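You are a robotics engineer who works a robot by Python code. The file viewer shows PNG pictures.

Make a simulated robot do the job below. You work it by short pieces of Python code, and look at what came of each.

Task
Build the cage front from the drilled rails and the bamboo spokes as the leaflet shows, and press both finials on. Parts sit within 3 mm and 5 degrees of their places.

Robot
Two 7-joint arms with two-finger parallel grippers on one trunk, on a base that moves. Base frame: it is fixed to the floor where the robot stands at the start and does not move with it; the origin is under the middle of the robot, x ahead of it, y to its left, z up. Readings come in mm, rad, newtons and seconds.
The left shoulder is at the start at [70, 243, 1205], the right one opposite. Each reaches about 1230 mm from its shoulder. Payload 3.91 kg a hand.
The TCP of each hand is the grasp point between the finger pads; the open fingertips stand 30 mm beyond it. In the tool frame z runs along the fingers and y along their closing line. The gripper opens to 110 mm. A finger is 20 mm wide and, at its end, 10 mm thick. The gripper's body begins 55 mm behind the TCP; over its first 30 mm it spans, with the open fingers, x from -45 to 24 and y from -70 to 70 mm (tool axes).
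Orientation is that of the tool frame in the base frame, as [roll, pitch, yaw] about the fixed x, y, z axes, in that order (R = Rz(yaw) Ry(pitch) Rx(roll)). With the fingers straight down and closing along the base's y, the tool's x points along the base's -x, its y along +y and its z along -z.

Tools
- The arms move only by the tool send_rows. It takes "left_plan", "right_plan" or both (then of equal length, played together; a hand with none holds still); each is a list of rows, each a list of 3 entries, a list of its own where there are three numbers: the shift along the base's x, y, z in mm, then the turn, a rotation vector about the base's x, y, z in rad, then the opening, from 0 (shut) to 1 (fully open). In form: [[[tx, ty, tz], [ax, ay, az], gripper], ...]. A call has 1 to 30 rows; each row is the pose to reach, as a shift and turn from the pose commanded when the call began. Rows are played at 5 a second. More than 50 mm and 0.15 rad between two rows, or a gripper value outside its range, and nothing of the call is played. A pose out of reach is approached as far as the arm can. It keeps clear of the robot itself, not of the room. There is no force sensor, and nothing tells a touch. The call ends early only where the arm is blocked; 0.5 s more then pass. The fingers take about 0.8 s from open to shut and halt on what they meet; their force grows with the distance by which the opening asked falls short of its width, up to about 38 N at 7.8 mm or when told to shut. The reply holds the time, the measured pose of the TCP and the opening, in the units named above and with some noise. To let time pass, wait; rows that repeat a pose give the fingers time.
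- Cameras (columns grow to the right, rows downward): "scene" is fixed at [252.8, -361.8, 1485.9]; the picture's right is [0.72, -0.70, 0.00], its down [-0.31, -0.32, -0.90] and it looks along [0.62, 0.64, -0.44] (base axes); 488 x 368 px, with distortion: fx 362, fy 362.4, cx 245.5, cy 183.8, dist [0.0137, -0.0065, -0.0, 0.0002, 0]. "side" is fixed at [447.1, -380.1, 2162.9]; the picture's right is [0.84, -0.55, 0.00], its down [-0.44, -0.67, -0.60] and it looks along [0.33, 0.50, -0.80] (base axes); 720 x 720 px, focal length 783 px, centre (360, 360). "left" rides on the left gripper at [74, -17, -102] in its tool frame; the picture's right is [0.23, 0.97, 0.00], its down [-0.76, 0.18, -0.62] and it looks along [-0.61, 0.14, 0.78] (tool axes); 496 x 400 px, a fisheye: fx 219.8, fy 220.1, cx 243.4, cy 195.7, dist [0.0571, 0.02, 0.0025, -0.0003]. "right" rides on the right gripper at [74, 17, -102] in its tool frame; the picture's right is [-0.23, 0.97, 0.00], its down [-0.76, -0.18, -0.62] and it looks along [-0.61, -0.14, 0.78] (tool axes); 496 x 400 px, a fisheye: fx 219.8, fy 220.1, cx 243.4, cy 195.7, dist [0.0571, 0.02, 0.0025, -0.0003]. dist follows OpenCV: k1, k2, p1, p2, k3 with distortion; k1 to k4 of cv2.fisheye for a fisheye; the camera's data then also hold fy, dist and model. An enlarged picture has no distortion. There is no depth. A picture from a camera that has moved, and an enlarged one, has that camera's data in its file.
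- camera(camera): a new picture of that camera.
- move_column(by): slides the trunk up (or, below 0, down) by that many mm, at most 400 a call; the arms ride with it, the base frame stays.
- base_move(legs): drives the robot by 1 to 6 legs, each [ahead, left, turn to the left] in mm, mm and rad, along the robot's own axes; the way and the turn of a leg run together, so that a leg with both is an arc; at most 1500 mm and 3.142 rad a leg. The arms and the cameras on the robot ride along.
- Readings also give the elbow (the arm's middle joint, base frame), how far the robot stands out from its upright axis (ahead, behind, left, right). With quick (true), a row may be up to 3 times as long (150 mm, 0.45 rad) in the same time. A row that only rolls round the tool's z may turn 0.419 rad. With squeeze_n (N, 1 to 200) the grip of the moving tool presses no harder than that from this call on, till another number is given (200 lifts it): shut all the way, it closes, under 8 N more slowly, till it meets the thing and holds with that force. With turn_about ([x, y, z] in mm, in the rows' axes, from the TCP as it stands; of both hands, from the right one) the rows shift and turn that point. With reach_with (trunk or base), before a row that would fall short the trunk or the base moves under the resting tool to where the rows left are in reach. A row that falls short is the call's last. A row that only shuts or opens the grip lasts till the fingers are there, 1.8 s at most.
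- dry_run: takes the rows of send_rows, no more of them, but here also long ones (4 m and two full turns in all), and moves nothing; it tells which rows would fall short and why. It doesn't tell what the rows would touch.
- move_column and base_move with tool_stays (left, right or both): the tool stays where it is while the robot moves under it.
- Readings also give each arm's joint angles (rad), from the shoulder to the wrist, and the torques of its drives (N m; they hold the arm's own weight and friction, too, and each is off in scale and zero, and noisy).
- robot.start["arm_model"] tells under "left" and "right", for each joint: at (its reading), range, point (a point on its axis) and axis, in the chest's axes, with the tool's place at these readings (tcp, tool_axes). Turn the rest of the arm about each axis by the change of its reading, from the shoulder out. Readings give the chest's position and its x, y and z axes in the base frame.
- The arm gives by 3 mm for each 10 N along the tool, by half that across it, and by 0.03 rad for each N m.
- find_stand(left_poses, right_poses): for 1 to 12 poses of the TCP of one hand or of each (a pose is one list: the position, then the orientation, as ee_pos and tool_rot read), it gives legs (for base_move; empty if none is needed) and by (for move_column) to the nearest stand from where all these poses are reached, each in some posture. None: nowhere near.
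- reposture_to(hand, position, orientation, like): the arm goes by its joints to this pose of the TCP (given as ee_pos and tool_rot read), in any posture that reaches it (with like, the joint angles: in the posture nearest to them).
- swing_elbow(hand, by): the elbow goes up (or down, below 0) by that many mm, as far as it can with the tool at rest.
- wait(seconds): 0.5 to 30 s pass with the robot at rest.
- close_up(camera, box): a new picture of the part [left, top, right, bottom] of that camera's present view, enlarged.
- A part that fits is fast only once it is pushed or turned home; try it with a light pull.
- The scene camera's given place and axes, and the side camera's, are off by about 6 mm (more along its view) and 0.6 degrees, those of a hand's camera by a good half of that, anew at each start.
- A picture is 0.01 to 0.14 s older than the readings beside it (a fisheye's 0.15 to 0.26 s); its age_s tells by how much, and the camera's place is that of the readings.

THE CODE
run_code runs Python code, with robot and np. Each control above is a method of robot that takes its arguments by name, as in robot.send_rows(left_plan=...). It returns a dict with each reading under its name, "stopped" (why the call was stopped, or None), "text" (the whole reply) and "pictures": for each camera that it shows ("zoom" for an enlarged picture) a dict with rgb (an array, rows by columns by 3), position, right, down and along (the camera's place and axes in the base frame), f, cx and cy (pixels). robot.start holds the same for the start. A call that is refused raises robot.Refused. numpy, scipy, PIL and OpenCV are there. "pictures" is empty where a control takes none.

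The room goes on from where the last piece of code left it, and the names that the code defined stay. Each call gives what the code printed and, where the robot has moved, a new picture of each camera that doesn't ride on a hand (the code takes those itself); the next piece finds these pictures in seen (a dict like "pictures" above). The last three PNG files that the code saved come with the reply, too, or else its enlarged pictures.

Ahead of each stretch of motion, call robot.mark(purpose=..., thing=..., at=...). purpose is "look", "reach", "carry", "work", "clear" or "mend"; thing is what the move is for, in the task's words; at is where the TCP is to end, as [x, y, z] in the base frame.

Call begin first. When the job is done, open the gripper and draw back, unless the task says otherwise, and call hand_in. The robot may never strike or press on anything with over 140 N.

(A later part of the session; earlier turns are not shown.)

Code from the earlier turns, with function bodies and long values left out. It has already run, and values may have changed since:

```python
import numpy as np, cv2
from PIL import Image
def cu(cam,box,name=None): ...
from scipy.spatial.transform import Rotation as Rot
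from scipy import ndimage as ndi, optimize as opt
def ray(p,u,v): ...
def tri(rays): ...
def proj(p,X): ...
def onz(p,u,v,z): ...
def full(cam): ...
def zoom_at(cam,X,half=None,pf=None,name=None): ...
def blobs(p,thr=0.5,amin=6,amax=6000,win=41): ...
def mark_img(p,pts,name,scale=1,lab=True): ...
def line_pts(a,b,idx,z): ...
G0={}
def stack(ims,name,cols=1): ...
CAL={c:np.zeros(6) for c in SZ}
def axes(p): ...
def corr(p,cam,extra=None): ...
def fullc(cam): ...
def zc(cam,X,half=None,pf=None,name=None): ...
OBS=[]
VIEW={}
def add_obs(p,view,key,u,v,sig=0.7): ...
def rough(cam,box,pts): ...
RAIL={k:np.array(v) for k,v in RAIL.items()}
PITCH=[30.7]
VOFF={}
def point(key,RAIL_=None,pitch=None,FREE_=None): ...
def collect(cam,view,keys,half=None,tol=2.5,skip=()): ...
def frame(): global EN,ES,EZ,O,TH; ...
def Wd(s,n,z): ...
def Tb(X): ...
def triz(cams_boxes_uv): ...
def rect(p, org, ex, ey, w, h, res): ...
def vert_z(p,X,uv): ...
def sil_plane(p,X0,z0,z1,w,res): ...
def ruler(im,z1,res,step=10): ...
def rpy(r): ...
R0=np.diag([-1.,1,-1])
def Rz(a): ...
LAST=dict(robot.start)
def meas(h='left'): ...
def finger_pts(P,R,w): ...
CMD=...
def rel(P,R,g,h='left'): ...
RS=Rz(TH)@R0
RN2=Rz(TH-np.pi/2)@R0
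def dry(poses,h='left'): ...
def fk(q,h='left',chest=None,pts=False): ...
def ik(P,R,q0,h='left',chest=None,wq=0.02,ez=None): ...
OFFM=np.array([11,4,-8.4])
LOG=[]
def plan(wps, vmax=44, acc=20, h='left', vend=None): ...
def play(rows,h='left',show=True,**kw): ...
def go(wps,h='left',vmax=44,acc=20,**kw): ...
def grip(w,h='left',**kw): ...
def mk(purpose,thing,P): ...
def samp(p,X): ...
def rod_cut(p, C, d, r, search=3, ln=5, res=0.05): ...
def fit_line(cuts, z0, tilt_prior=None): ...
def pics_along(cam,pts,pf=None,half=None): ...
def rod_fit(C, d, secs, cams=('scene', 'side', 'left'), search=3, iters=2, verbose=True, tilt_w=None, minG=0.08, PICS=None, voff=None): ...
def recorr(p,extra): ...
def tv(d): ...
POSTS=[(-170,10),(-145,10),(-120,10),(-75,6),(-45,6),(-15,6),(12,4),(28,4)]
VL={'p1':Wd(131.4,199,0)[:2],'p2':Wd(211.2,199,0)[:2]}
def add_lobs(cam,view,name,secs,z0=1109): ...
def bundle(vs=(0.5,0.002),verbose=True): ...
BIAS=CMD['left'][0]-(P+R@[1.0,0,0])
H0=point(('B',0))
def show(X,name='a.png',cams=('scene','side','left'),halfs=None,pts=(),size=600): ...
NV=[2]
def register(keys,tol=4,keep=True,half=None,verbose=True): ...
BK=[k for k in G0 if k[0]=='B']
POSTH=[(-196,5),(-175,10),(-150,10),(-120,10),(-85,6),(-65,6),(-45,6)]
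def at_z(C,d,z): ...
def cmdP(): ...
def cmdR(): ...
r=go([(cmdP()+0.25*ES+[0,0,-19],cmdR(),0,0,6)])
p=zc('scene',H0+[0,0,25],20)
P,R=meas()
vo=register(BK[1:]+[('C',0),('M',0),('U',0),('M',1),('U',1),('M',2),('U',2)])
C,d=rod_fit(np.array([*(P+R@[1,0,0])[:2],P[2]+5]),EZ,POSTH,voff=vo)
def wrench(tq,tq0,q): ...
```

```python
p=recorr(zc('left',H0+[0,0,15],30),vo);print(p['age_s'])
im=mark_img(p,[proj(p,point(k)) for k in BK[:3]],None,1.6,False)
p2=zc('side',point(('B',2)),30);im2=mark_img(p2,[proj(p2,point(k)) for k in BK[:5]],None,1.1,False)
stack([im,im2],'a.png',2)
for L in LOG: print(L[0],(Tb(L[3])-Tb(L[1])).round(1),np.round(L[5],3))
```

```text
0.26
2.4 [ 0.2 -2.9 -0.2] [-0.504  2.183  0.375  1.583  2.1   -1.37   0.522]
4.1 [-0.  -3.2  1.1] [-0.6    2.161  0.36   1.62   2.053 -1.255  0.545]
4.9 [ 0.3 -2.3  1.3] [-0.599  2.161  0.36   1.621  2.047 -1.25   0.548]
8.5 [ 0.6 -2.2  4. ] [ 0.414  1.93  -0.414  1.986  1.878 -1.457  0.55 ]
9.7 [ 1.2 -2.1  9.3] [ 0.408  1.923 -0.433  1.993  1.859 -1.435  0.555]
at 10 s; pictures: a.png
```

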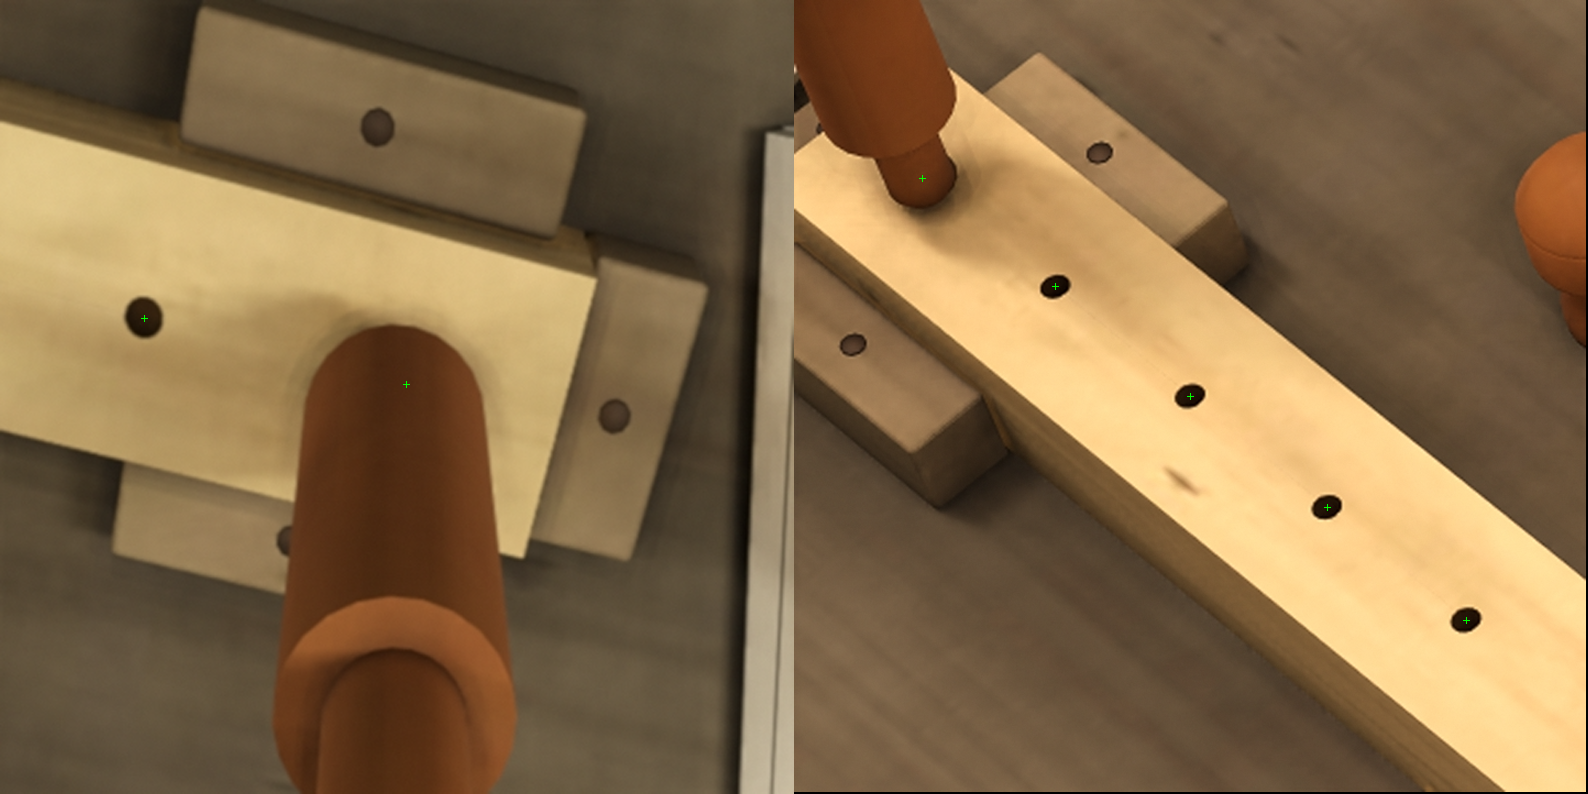

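```python
mk('mend','first post',H0+[0,0,206])
c0=cmdP()
r=go([(c0+[0,0,9],cmdR(),0,2,5),(c0+[0,0,11]-1.75*ES+1.0*EN,cmdR(),0,0,3)])
def wait(t=0.5):
    r=robot.wait(seconds=t);LAST.update({k:v for k,v in r.items() if k!='pictures'});P,R=meas()
    LOG.append((r['time_s'],cmdP(),cmdR(),P,R,r['left_joint angles'],r['left_joint torques']));print('wait t',r['time_s'],'err',(Tb(P)-Tb(cmdP())).round(1));return r
def post_meas(H,keys,verbose=False):
    P,R=meas();vo=register(keys,verbose=verbose)
    C,d=rod_fit(np.array([*(P+R@[1,0,0])[:2],P[2]+4]),EZ,POSTH,voff=vo,verbose=verbose)
    e=Tb(at_z(C,d,H[2]))-Tb(H);print('post: off at hole',e[:2].round(2),'lean',tv(d).round(1));return C,d,e
K0=BK[1:]+[('C',0),('M',0),('U',0),('M',1),('U',1),('M',2),('U',2)]
C,d,e=post_meas(H0,K0,True)
wait(0.5)
C,d,e=post_meas(H0,K0,True)
p=zc('scene',H0+[0,0,25],20);Image.fromarray(ruler(sil_plane(p,at_z(C,d,940),915,975,32,0.1),975,.1,5)).save('a.png')
```

```text
t 10.6 rows 3 tcp [  -0.8    1.7 1131.8] err [ 0.9 -3.2  3.4] rot mrad [-4. -2.  2.] w 10.6 q [ 0.42  1.93 -0.43  1.99  1.87 -1.44  0.55] chest 1204.4
left4 16 res [0.03 0.05 0.05 0.03 0.03 0.01 0.1  0.06 0.01 0.04 0.06 0.08 0.04 0.   0.05 0.05] off [-1.03 -1.7   1.58] [-1.  -0.7  0.2]
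  scene [(-196, 0.02, 4.92), (-175, -0.0, 9.9), (-150, 0.05, 9.95), (-120, -0.0, 9.9), (-85, 0.08, 5.93), (-65, 0.05, 5.9), (-45, 0.08, 5.93)]
  side [(-196, 0.0, 4.9), (-175, -0.02, 9.83), (-150, -0.02, 9.83), (-120, -0.02, 9.83), (-85, -0.05, 5.85), (-65, -0.05, 5.9), (-45, -0.05, 5.85)]
  left [(-175, 0.02, 9.9), (-150, -0.02, 9.9), (-120, -0.01, 9.95), (-85, -0.04, 5.9), (-65, -0.0, 5.93)]
post: off at hole [ 0.78 -1.13] lean [-1.4  2.7]
wait t 11.1 err [ 0.9 -2.8  3.1]
left5 16 res [0.03 0.04 0.01 0.04 0.1  0.19 0.03 0.12 0.09 0.05 0.04 0.   0.03 0.09 0.03 0.04] off [-0.65 -0.32 -0.39] [-0.9 -0.6  0.6]
  scene [(-196, 0.06, 4.92), (-175, 0.05, 9.88), (-150, 0.14, 9.98), (-120, 0.06, 9.9), (-85, 0.07, 5.93), (-65, 0.07, 5.93), (-45, 0.09, 5.95)]
  side [(-196, -0.07, 4.9), (-175, -0.05, 9.83), (-150, -0.06, 9.83), (-120, -0.06, 9.83), (-85, -0.05, 5.85), (-65, -0.08, 5.93), (-45, -0.06, 5.85)]
  left [(-175, -0.0, 9.93), (-150, -0.03, 9.95), (-120, -0.02, 9.98), (-85, -1.0, 6.2), (-65, -0.0, 5.95)]
post: off at hole [ 0.42 -0.76] lean [-1.6  3.1]
at 11 s; pictures: scene, side, a.png
```

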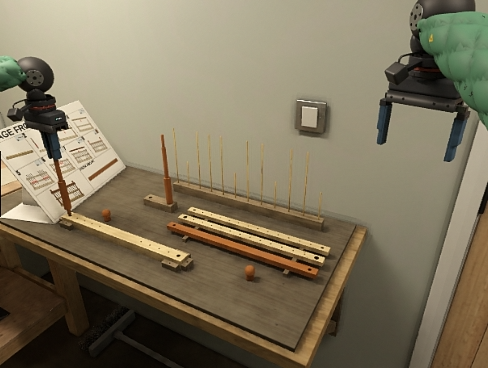

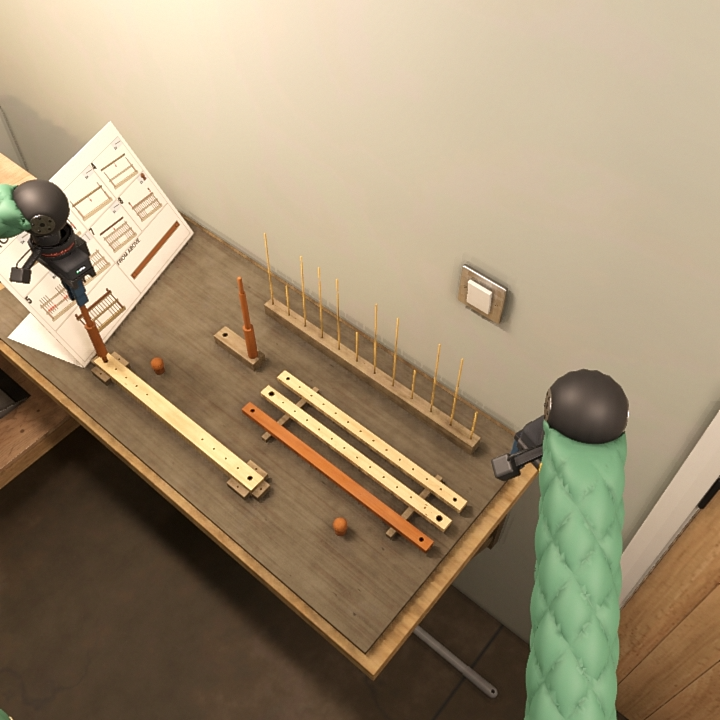

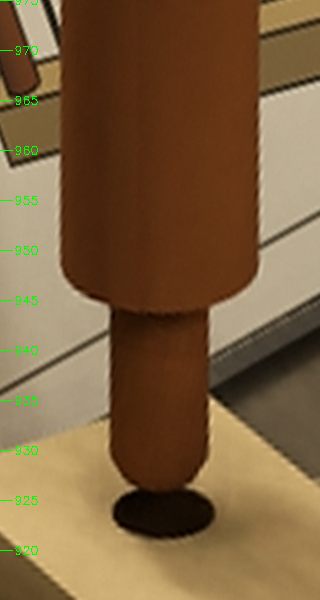

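```python
mk('work','first post',H0+[0,0,185])
c0=cmdP()-e[0]*ES-e[1]*EN
r=play([(c0+[0,0,-z],cmdR(),0) for z in (0.5,2,4,7,10,13)]);print(wrench(LOG[-1][6],LOG[-2][6],LOG[-1][5]))
p=zc('scene',H0+[0,0,25],20);Image.fromarray(ruler(sil_plane(p,H0.copy(),915,975,32,0.1),975,.1,5)).save('a.png')
```

```text
t 12.7 rows 6 tcp [  -0.5    3.4 1117.7] err [ 1.7 -2.2  2.3] rot mrad [-3.  2.  3.] w 10.6 q [ 0.4   1.92 -0.44  1.99  1.85 -1.43  0.56] chest 1204.4
(array([ 3.886, 10.118,  1.45 ]), array([-2.186,  1.83 ,  0.118]))
at 13 s; pictures: scene, side, a.png
```

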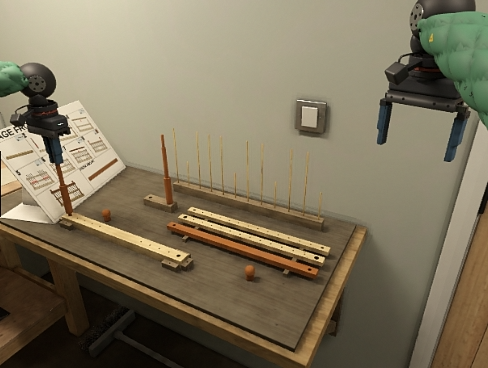

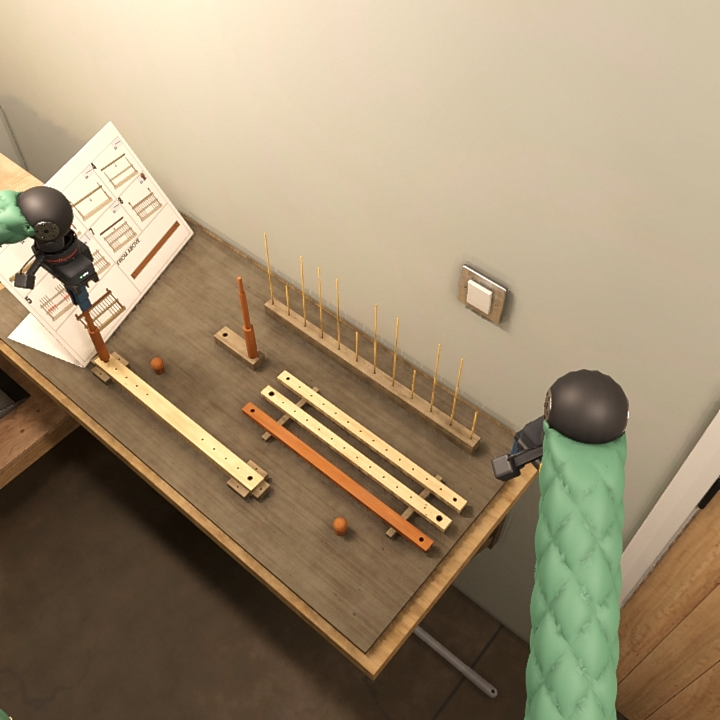

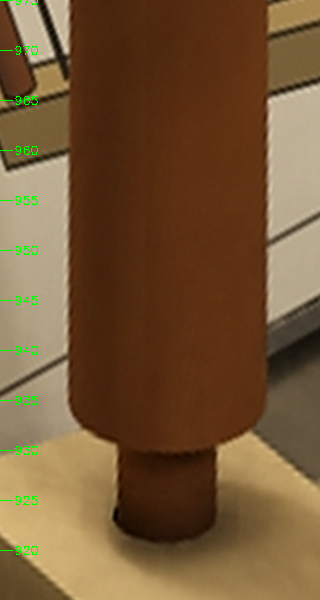

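```python
c0=cmdP()-0.3*ES-0.5*EN
r=play([(c0+[0,0,-z],cmdR(),0) for z in (4,8,12,15,17)]);print(wrench(LOG[-1][6],LOG[-2][6],LOG[-1][5]))
p=zc('scene',H0+[0,0,25],20);Image.fromarray(ruler(sil_plane(p,H0.copy(),915,975,32,0.1),975,.1,5)).save('a.png')
C,d,e=post_meas(H0,K0,True)
def holes_now(keys,cams=('scene','side'),pts=None,tol=3):
    out={}
    n0=len(OBS)
    for cam in cams: collect(cam,cam+'0',keys,tol=tol)
    L=OBS[n0:];del OBS[n0:]
    for v,k,dd,_ in L:
        cam,o,M=VIEW[v];c=CAL[cam];out.setdefault(k,[]).append((o+M@c[:3],M@Rot.from_rotvec(c[3:]).as_matrix()@dd))
    return out
hn=holes_now(BK[1:])
for k,rr in hn.items(): print(k,(Tb(tri(rr)[0])-Tb(point(k))).round(2) if len(rr)>1 else '')
```

```text
t 13.8 rows 5 tcp [  -1.1    2.9 1105.4] err [ 1.4 -2.3  7. ] rot mrad [-1.  3.  1.] w 10.6 q [ 0.4   1.91 -0.46  2.    1.84 -1.41  0.56] chest 1203.6
(array([-3.63 , -4.352, 11.799]), array([ 1.031, -1.217, -0.04 ]))
left6 13 res [0.08 0.04 0.03 0.03 0.04 0.25 0.09 0.09 0.11 0.1  0.11 0.03 0.11] off [ 0.86 -0.56 -0.75] [ 2.1 -3.7 -4.7]
  scene [(-175, -0.02, 9.95), (-150, 0.04, 9.9), (-120, 0.02, 9.93), (-85, -0.03, 5.93), (-65, -0.07, 5.93), (-45, -0.02, 5.88)]
  side [(-196, -0.42, 5.2), (-175, 0.03, 9.8), (-150, 0.03, 9.85), (-120, 0.03, 9.8), (-85, 0.05, 5.78), (-65, 0.0, 5.88), (-45, 0.0, 5.88)]
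  left [(-175, -0.01, 10.0), (-150, -0.01, 10.03), (-120, 0.07, 10.08), (-85, -0.2, 5.78), (-65, 0.09, 6.0)]
post: off at hole [-0.16  0.78] lean [-2.2  1.6]
('B', 1) [0.3  0.4  0.09]
('B', 2) [0.25 0.4  0.03]
('B', 3) [0.41 0.29 0.25]
('B', 4) [0.3  0.36 0.11]
('B', 9) [ 0.09  0.2  -0.17]
('B', 10) [ 0.17  0.15 -0.09]
('B', 11) [ 0.24  0.13 -0.09]
('B', 12) [ 0.19  0.06 -0.07]
('B', 13) [ 0.24  0.05 -0.1 ]
at 14 s; pictures: scene, side, a.png
```

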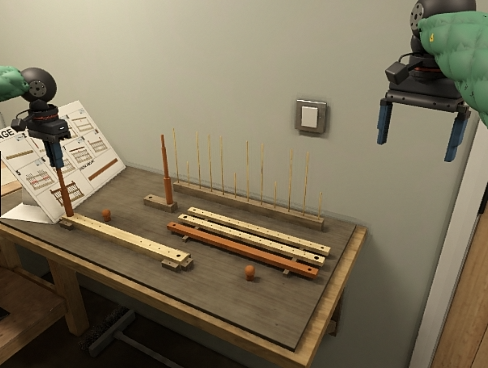

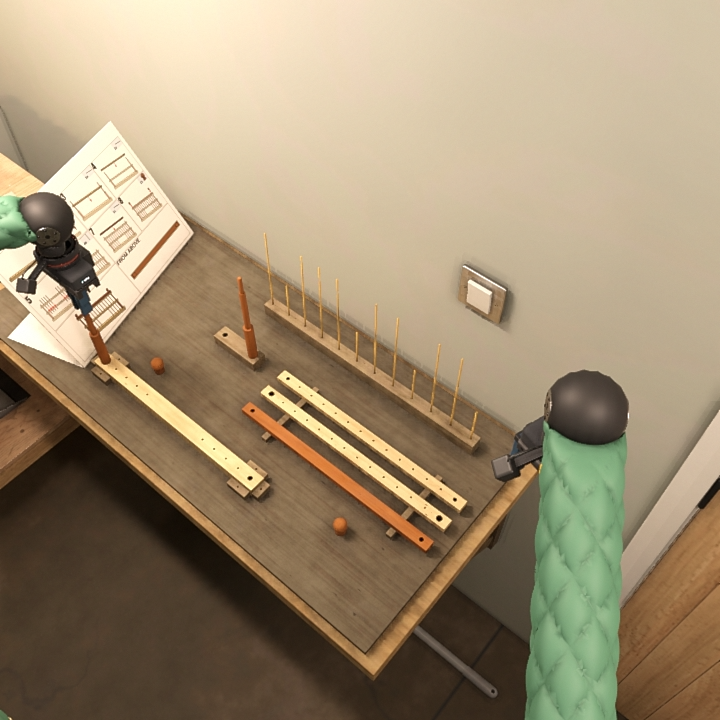

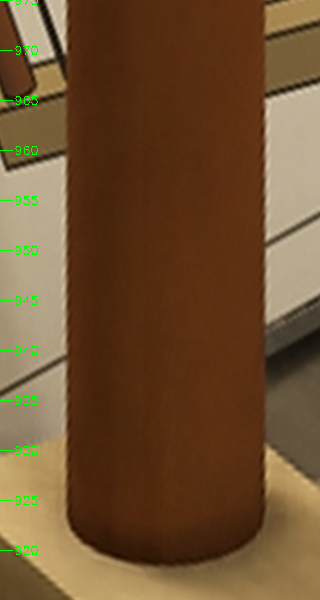

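```python
OBS[:]=[o for o in OBS if o[0] not in('left6','left2')]
mk('clear','first post',H0+[0,0,272])
c0=cmdP()
play([(c0+[0,0,4],RS,18/110),(c0+[0,0,5],RS,30/110)])
G2=np.array([*VL['p2'],1103])
mk('reach','second post',G2)
r=go([(c0+[0,0,108],RS,32/110,22),(G2+BIAS+[0,0,105],RS,32/110,24),(G2+BIAS,RS,30/110,0,30)])
P,R=meas();print(Tb(P+R@[1,0,0]),Tb(G2))
ps=show(P+R@[0,0,20],cams=('scene','left'),halfs={'left':50})
C,d=rod_fit(Wd(0,0,1111),EZ,POSTS,cams=('scene','side'),verbose=False,tilt_w=10);print(Tb(C),tv(d))
```

```text
t 15.1 rows 2 tcp [  -1.3    3.2 1105.3] err [ 1.2 -2.   1.9] rot mrad [-3.  1.  1.] w 29.9 q [ 0.41  1.92 -0.46  2.    1.84 -1.41  0.56] chest 1203.9
t 19.1 rows 14 tcp [ 209.9  199.5 1106.1] err [-0.5 -3.7  2.9] rot mrad [-4. -1.  2.] w 30.6 q [-0.66  2.25  0.43  1.66  2.09 -1.21  0.65] chest 1205.5
[ 209.867  198.532 1106.104] [ 210.588  199.365 1103.   ]
[  -0.269    0.661 1111.   ] [-1.656 -0.03 ]
at 19 s; pictures: scene, side, a.png
```

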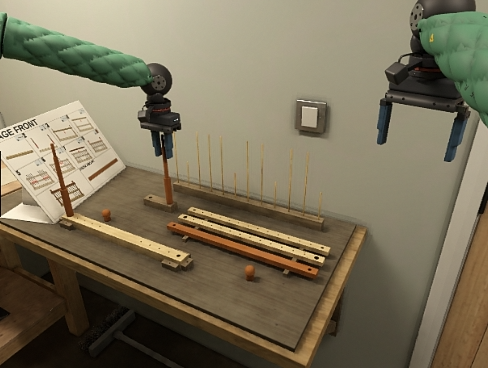

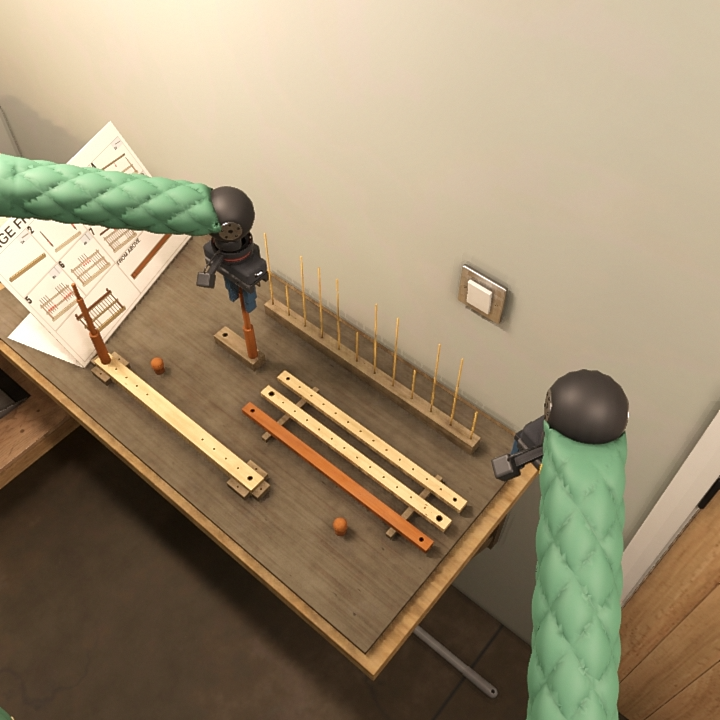

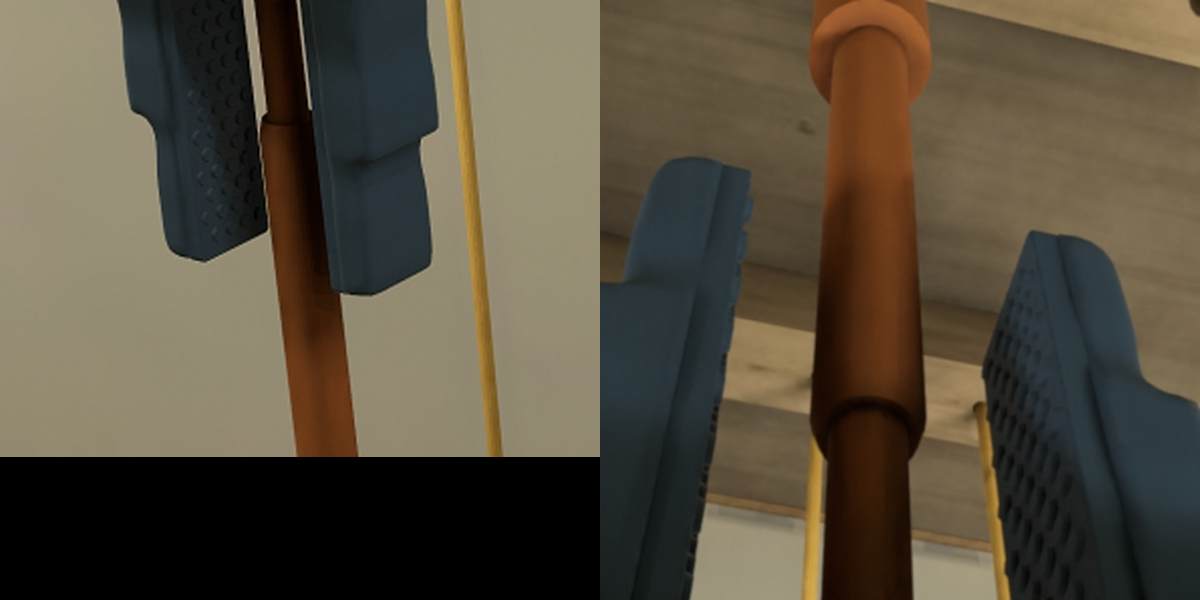

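```python
r=grip(0)
assert 7<r['left_width']<14
print('grasp z',meas()[0][2])
H13=point(('B',13))+0.2*ES+0.05*EN;mk('carry','second post',H13+[0,0,183])
B2=BIAS+0.5*EN
r=go([(cmdP()+[0,0,55],RS,0,14,22),(H13+[0,0,232]+B2,RS,0,14),(H13+[0,0,208]+B2,RS,0,0,8)])
wait(0.6)
K13=BK[1:-1]+[('C',0)]+[(a,i) for a in 'MU' for i in range(0,9)]
C,d,e=post_meas(H13,K13,True)
p=zc('scene',H13+[0,0,25],20);Image.fromarray(ruler(sil_plane(p,at_z(C,d,940),915,975,32,0.1),975,.1,5)).save('a.png')
```

```text
t 19.8 rows 1 tcp [ 210.2  199.3 1104.9] err [-0.1 -3.9  1.7] rot mrad [-6. -1.  2.] w 10.8 q [-0.67  2.25  0.43  1.65  2.09 -1.21  0.65] chest 1205.5
grasp z 1104.9
t 22.9 rows 13 tcp [ 402.1    0.9 1133. ] err [ 0.5 -3.5  1.6] rot mrad [-4. -1.  2.] w 10.8 q [-0.6   2.33  0.61  2.11  2.05 -1.17  1.18] chest 1205.2
wait t 23.5 err [ 0.4 -3.3  1.9]
left7 16 res [0.12 0.15 0.09 0.09 0.11 0.1  0.15 0.18 4.62 0.04 0.04 0.05 0.03 0.03 0.08 0.2 ] off [ 1.43  0.06 -1.36] [0.3 1.3 0. ]
  scene [(-196, -0.03, 4.97), (-175, -0.03, 9.93), (-150, -0.05, 9.9), (-120, 0.01, 9.9), (-85, -0.13, 5.8), (-65, -0.0, 5.88), (-45, -0.05, 5.98)]
  side [(-175, 0.03, 9.88), (-150, 0.02, 9.93), (-120, 0.05, 9.9), (-85, 0.04, 5.95), (-65, 0.04, 5.95)]
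  left [(-175, 0.01, 9.98), (-150, 0.01, 9.95), (-120, 0.08, 10.05), (-85, -0.74, 6.15), (-65, 0.06, 5.98)]
post: off at hole [0.07 1.51] lean [-0.4 -0.1]
at 23 s; pictures: scene, side, a.png
```

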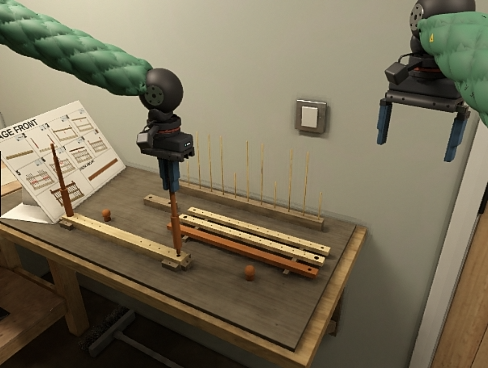

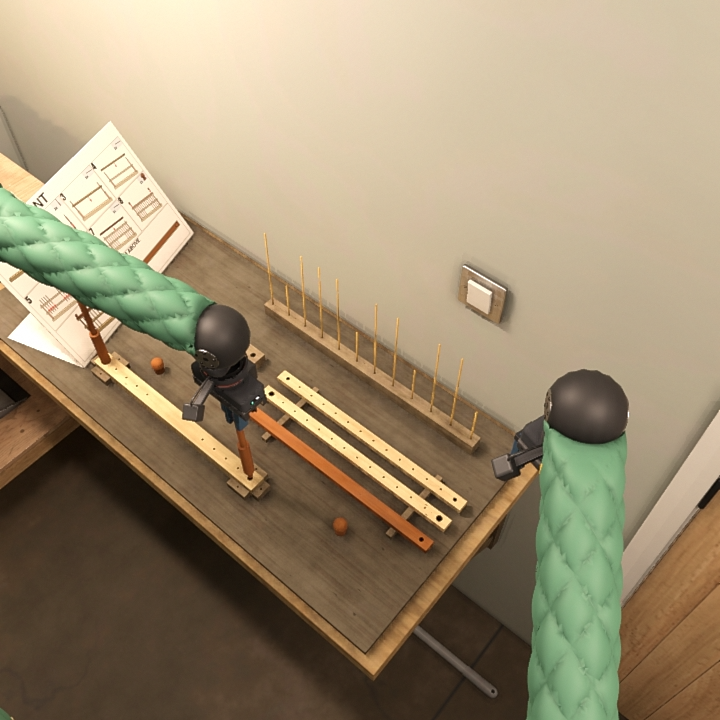

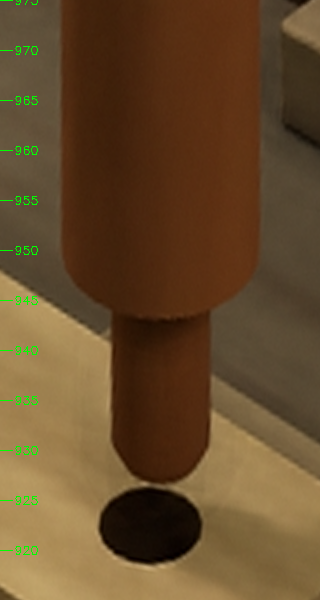

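```python
mk('work','second post',H13+[0,0,183])
c0=cmdP()-e[0]*ES-e[1]*EN;z0=(meas()[0]-cmdP())[2]
r=play([(c0+[0,0,-z],cmdR(),0) for z in (0.5,2,4.5,8,11,14)])
lag=(meas()[0]-cmdP())[2]-z0;print('lag',lag)
if lag<2.2:
    r=play([(c0+[0,0,-z],cmdR(),0) for z in (19,24,28,31)]);print(wrench(LOG[-1][6],LOG[-2][6],LOG[-1][5]))
p=zc('scene',H13+[0,0,25],20);Image.fromarray(ruler(sil_plane(p,H13.copy(),915,975,32,0.1),975,.1,5)).save('a.png')
C,d,e=post_meas(H13,K13,False)
OBS[:]=[o for o in OBS if o[0] not in('left7','left8')]
```

```text
t 24.9 rows 6 tcp [ 402.2    0.3 1119.3] err [ 0.7 -2.7  1.9] rot mrad [-4.  2.  2.] w 10.8 q [-0.61  2.33  0.6   2.12  2.03 -1.15  1.19] chest 1205.2
lag 0.0
t 26.1 rows 4 tcp [ 401.8   -1.3 1106.4] err [ 0.3 -4.2  6. ] rot mrad [ 3. -1.  3.] w 10.8 q [-0.63  2.33  0.59  2.12  2.01 -1.12  1.2 ] chest 1204.8
(array([-1.17 , -0.903,  7.907]), array([ 0.635, -0.135,  0.056]))
post: off at hole [0.24 0.32] lean [ 4.1 -7.4]
at 26 s; pictures: scene, side, a.png
```

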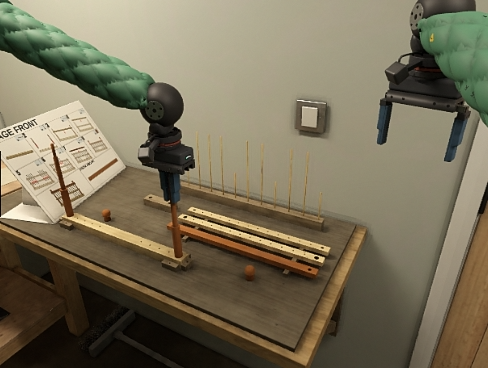

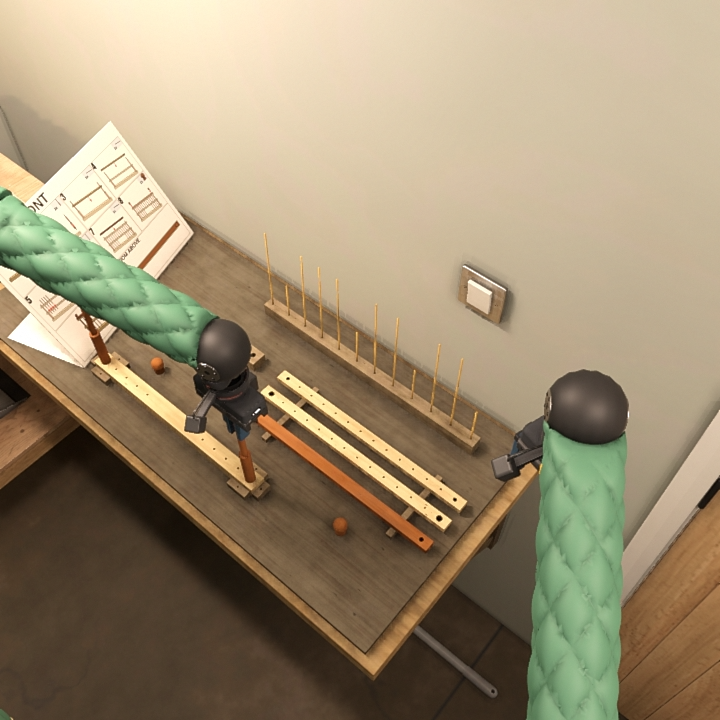

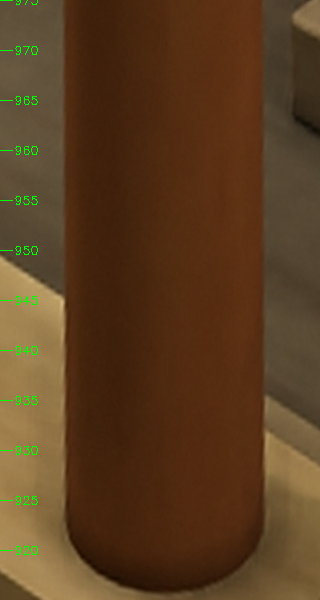

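```python
def chest_now(): return (np.array(LAST['chest position'])+OFFM,np.array(LAST['chest axes']).T)
def seg_d(X,a,b):
    t=np.clip((X-a)@(b-a)/((b-a)@(b-a)),0,1);return np.linalg.norm(X-(a+t[:,None]*(b-a)),axis=1)
def obstacles(level=1):
    L=[Wd(s_,0,z) for s_ in (0,401.8) for z in np.arange(930,1150.1,10)]
    if level>1: L+=[Wd(s_,n_,1122) for s_ in np.arange(-18,421,10) for n_ in (-11,11)]
    if level>2: L+=[Wd(s_,0,1165) for s_ in (0,401.8)]
    return np.array(L)
def clearance(rows,level=1,q=None,extra=None):
    q=np.array(q if q is not None else LAST['left_joint angles']);Ob=obstacles(level);out=[]
    if extra is not None: Ob=np.vstack([Ob,extra])
    for P,R,g in rows:
        q,e,el,mg=ik(P,R,q,chest=chest_now(),wq=0.1)
        _,_,pp,_=fk(q,chest=chest_now(),pts=True)
        T=(Ob-P)@R
        box=lambda lo,hi: np.linalg.norm(np.maximum(np.maximum(np.array(lo)-T,T-np.array(hi)),0),axis=1).min()
        out.append((seg_d(Ob,pp[4],pp[5]).min()-50,box([-50,-72,-190],[45,72,-55]),box([40,-45,-135],[105,10,-80]),box([-10,-g*55-17,-55],[10,g*55+17,28]),e))
    out=np.array(out);print('min clearance forearm/body/camera/fingers',out[:,:4].min(0).round(0),'ik err',out[:,4].max().round(1),'q end',q.round(2));return out
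GM=point(('M',6.5));GM[2]=930
c0=cmdP();B3=BIAS+np.array([0,0,-2.])
rows=[(c0+[0,0,4],RS,18/110),(c0+[0,0,5],RS,30/110)]
sv=CMD['left'];CMD['left']=list(rows[-1])
Rh=Rz(TH-np.pi/4)@R0
rows2=plan([(c0+[0,0,112],RS,34/110,24),(Wd(470,105,1212),Rh,34/110,70),(GM+B3+[0,0,130],RN2,34/110,60),(GM+B3+[0,0,38],RN2,34/110,0,30)])
CMD['left']=sv
o=clearance(rows2);print(len(rows2));print(o.round(0))
clearance([(GM+B3,RN2,0.3)]);clearance([(Wd(504,105,932),RN2,0.3)],2)
```

```text
min clearance forearm/body/camera/fingers [77. 25. 62.  0.] ik err 0.0 q end [-1.14  2.5   0.86  1.69  1.9  -1.12 -0.43]
19
[[110.  25.  62.   0.   0.]
 [145.  60.  93.   0.   0.]
 [189. 103. 133.  20.   0.]
 [203. 117. 143.  35.   0.]
 [205. 117. 142.  44.   0.]
 [209. 118. 142.  60.   0.]
 [213. 121. 141.  78.   0.]
 [214. 123. 136.  93.   0.]
 [210. 122. 127. 105.   0.]
 [202. 117. 113. 115.   0.]
 [188. 107.  96. 124.   0.]
 [171.  95.  83. 132.   0.]
 [154.  91.  81. 139.   0.]
 [138.  94.  93. 146.   0.]
 [124.  99. 109. 150.   0.]
 [108. 103. 113. 154.   0.]
 [ 93. 105. 115. 156.   0.]
 [ 81. 105. 115. 156.   0.]
 [ 77. 105. 115. 156.   0.]]
min clearance forearm/body/camera/fingers [ 65. 105. 115. 156.] ik err 0.0 q end [-1.15  2.53  0.8   1.68  1.9  -1.04 -0.44]
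min clearance forearm/body/camera/fingers [ 31.  52.  60. 117.] ik err 0.0 q end [-1.1   2.51  0.77  1.82  1.86 -1.01 -0.33]
at 26 s; pictures: none, as the robot has not moved
```

```python
mk('clear','second post',H13+[0,0,290])
play(rows)
mk('reach','middle rail',GM)
r=play(rows2)
P,R=meas();print(Tb(P),Tb(GM))
vo=register([(a,i) for a in 'MU' for i in range(3,12)])
ps=show(GM+[0,0,5],cams=('scene','left'),halfs={'left':70,'scene':25})
for s0 in (0,401.8):
    C,d=rod_fit(Wd(s0,0,1111),EZ,POSTS,cams=('scene','side'),verbose=False,tilt_w=10);print(Tb(C),tv(d))
```

```text
t 27.0 rows 2 tcp [ 402.7   -0.7 1108. ] err [ 1.2 -3.7  2.6] rot mrad [-1. -0.  1.] w 29.5 q [-0.62  2.34  0.6   2.12  2.02 -1.13  1.2 ] chest 1205.0
t 31.2 rows 19 tcp [504.9 157.5 969.5] err [ 1.  -2.4  3.3] rot mrad [2. 2. 0.] w 33.6 q [-1.13  2.49  0.86  1.7   1.88 -1.12 -0.42] chest 1203.0
[504.9   157.488 969.5  ] [504.146 156.023 930.   ]
left9 8 res [0.1  0.1  0.21 0.71 0.26 0.14 0.47 1.37] off [-0.09  9.75 -5.68] [32.1 -1.8 -0.9]
[  -0.01     0.631 1111.   ] [-2.006  0.124]
[ 402.641   -0.14  1111.   ] [ 2.361 -1.966]
at 31 s; pictures: scene, side, a.png
```

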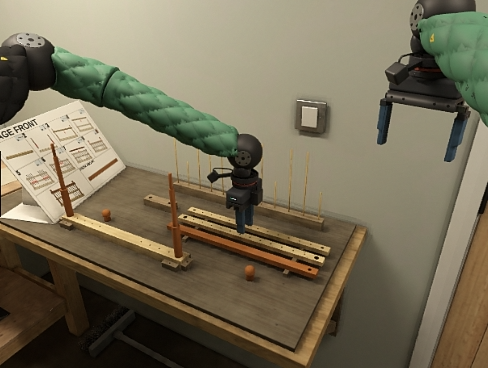

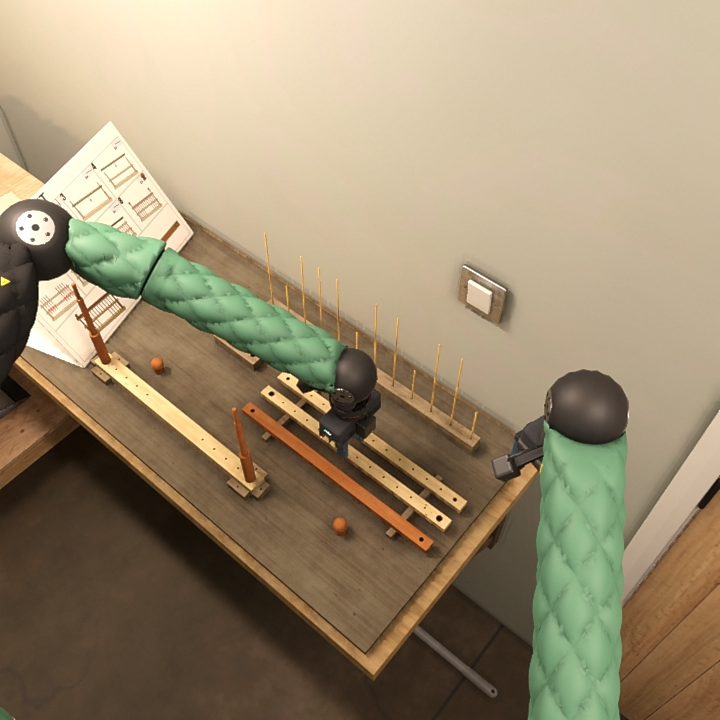

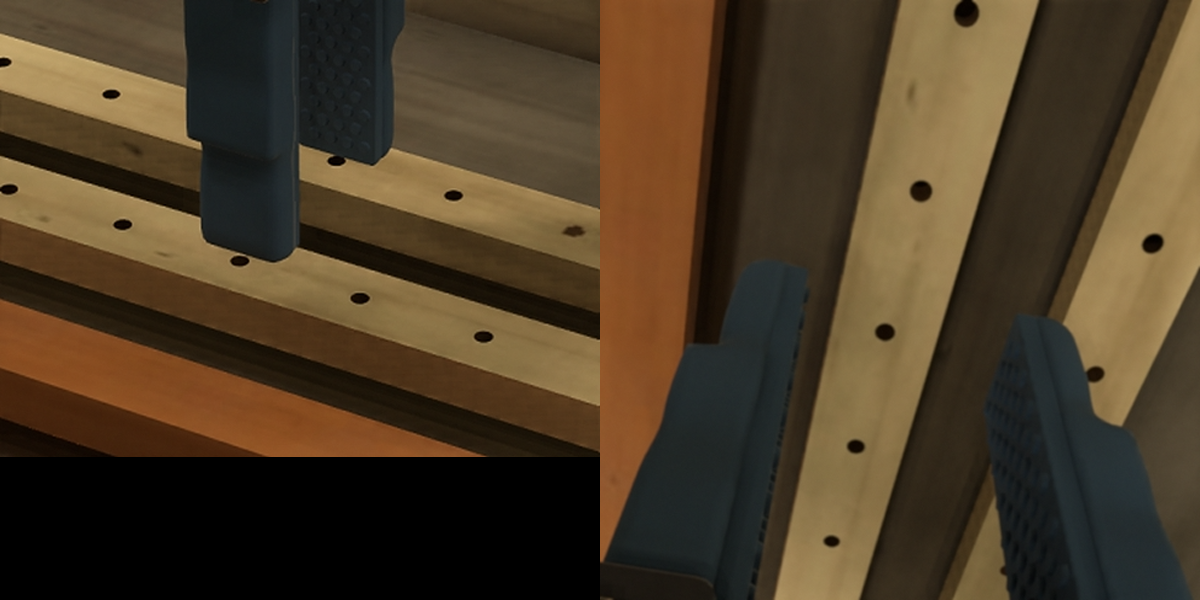

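```python
OBS[:]=[o for o in OBS if o[0] not in('left9',)]
c=cmdP()-1.2*EN;c[2]=928.5
r=go([(c,RN2,33/110)],vmax=14,acc=8)
r=grip(0)
print(Tb(meas()[0]))
ps=show(GM+[0,0,-5],cams=('scene',),halfs={'left':70,'scene':20})
```

```text
t 33.0 rows 5 tcp [504.7 156.6 929.5] err [ 0.8 -2.1  1. ] rot mrad [2. 2. 0.] w 33.6 q [-1.14  2.53  0.79  1.69  1.9  -1.03 -0.42] chest 1202.3
t 33.8 rows 1 tcp [504.3 156.7 929.8] err [ 0.3 -2.   1.3] rot mrad [0. 2. 0.] w 21.0 q [-1.14  2.53  0.79  1.69  1.9  -1.03 -0.43] chest 1202.4
[504.257 156.742 929.8  ]
at 34 s; pictures: scene, side, a.png
```

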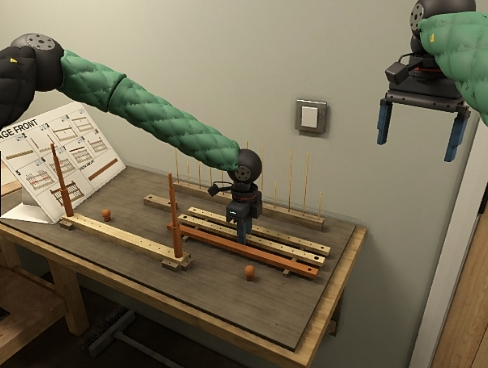

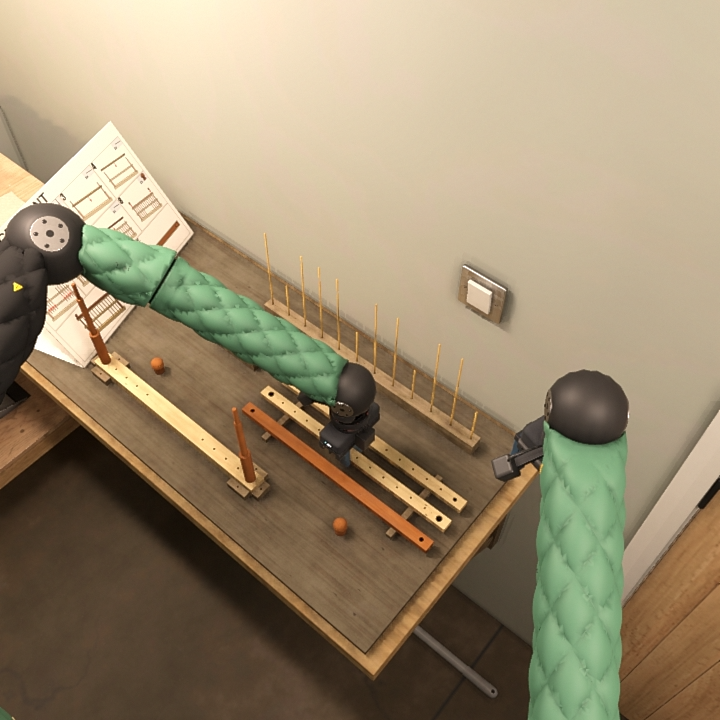

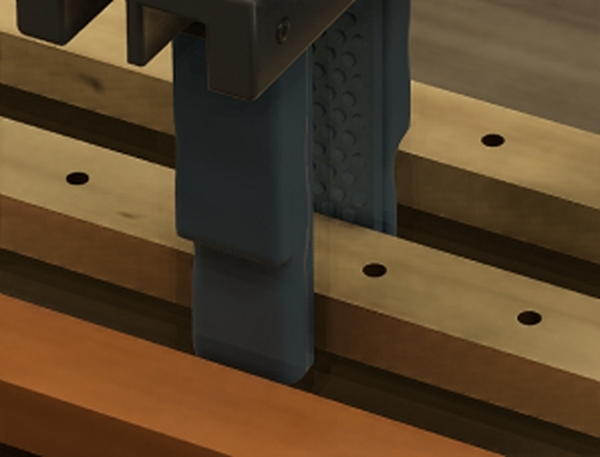

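```python
PL=Wd(0.1,0.55,1149.2);PR=Wd(402.1,0.1,1149.2)
mid=(PL+PR)/2;mk('carry','middle rail',mid*[1,1,0]+[0,0,1030])
Bn=2.2*EN-0.6*ES
c0=cmdP()
rows=plan([(c0+[0,0,70],RN2,0,45,30),(Wd(330,130,1215),RN2,0,70),(mid+Bn+[0,0,52],RN2,0,18),(mid+Bn+[0,0,24],RN2,0,0,9)],vmax=42,acc=14)
o=clearance(rows[2:]);print(len(rows))
r=play(rows);wait(0.7)
def rail_meas(name,guess_c,idx,cams=('scene','side'),tol=5,yaw=None,verbose=True):
    # holes of a rail near centre guess_c; gives centre of top face and axis
    yaw=RAIL['B'][3] if yaw is None else yaw;u=np.array([np.cos(yaw),np.sin(yaw),0])
    a=guess_c-u*6.5*PITCH[0];RAIL[name]=np.array([*a,yaw])
    keys=[(name,i) for i in idx];hn=holes_now(keys,cams,tol=tol);del RAIL[name]
    L=[(k[1],o,d) for k,rr in hn.items() for o,d in rr]
    def f(x,raw=False):
        u=np.array([np.cos(x[3])*np.cos(x[4]),np.sin(x[3])*np.cos(x[4]),np.sin(x[4])])
        e=np.array([np.cross(x[:3]+u*(i-6.5)*PITCH[0]-o,d) for i,o,d in L])
        return (np.linalg.norm(e,axis=1),u) if raw else e.ravel()/0.1
    x=opt.least_squares(f,[*guess_c,yaw,0],loss='soft_l1',f_scale=1.5,x_scale=[1,1,1,.005,.005]).x;e,u=f(x,True)
    if verbose: print('rail obs',[(i,round(float(ee),2)) for (i,o,d),ee in zip(L,e)])
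    A_=x[:3]-u*6.5*PITCH[0];B_=x[:3]+u*6.5*PITCH[0]
    print('rail ends',Tb(A_).round(2),Tb(B_).round(2));return A_,B_
P,R=meas()
MI=[i for i in range(14) if i!=12]
A_,B_=rail_meas('X',P+[0,0,-8.4],MI)
def post_top(s0,ztop=1149.2,secs=None):
    C,d=rod_fit(Wd(s0,0.3,1111),EZ,secs or POSTS[:-1],cams=('scene','side'),verbose=False,tilt_w=10,search=2);return at_z(C,d,ztop),d
for s0 in (0,402): X,d=post_top(s0);print(Tb(X),tv(d))
ims=[]
for X in (PL,PR):
    for cam in ('scene','side'):
        p=zc(cam,X+[0,0,5],{'scene':16,'side':22}[cam]);ims.append(mark_img(p,[proj(p,Y) for Y in (X,A_,B_)],None,600/p['rgb'].shape[1],False))
stack(ims,'a.png',2)
p=fullc('left');Image.fromarray(p['rgb']).resize((992,800),Image.LANCZOS).save('b.png')
```

```text
min clearance forearm/body/camera/fingers [ 88.  74. 103. 121.] ik err 0.0 q end [-0.49  1.81  0.72  2.1   1.86 -1.64 -0.59]
19
t 38.2 rows 19 tcp [ 201.5    0.  1175.2] err [ 1.  -2.5  2. ] rot mrad [0. 2. 0.] w 21.0 q [-0.47  1.83  0.68  2.11  1.86 -1.61 -0.59] chest 1205.3
wait t 38.9 err [ 1.1 -2.4  2.1]
rail obs [(0, 0.09), (0, 0.06), (2, 0.1), (2, 0.05), (3, 0.17), (4, 0.17), (7, 0.19), (7, 0.06), (8, 0.18), (8, 0.03), (9, 0.24), (9, 0.06), (10, 0.12), (10, 0.02), (11, 0.11), (11, 0.05), (13, 0.13), (13, 0.05), (1, 0.06), (5, 3.61)]
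rail ends [   2.26   -0.61 1165.83] [ 403.86   -0.06 1165.62]
[  -0.037    0.597 1149.2  ] [-1.495 -0.234]
[ 402.503   -0.151 1149.2  ] [ 0.34  -1.173]
at 39 s; pictures: scene, side, a.png, b.png
```

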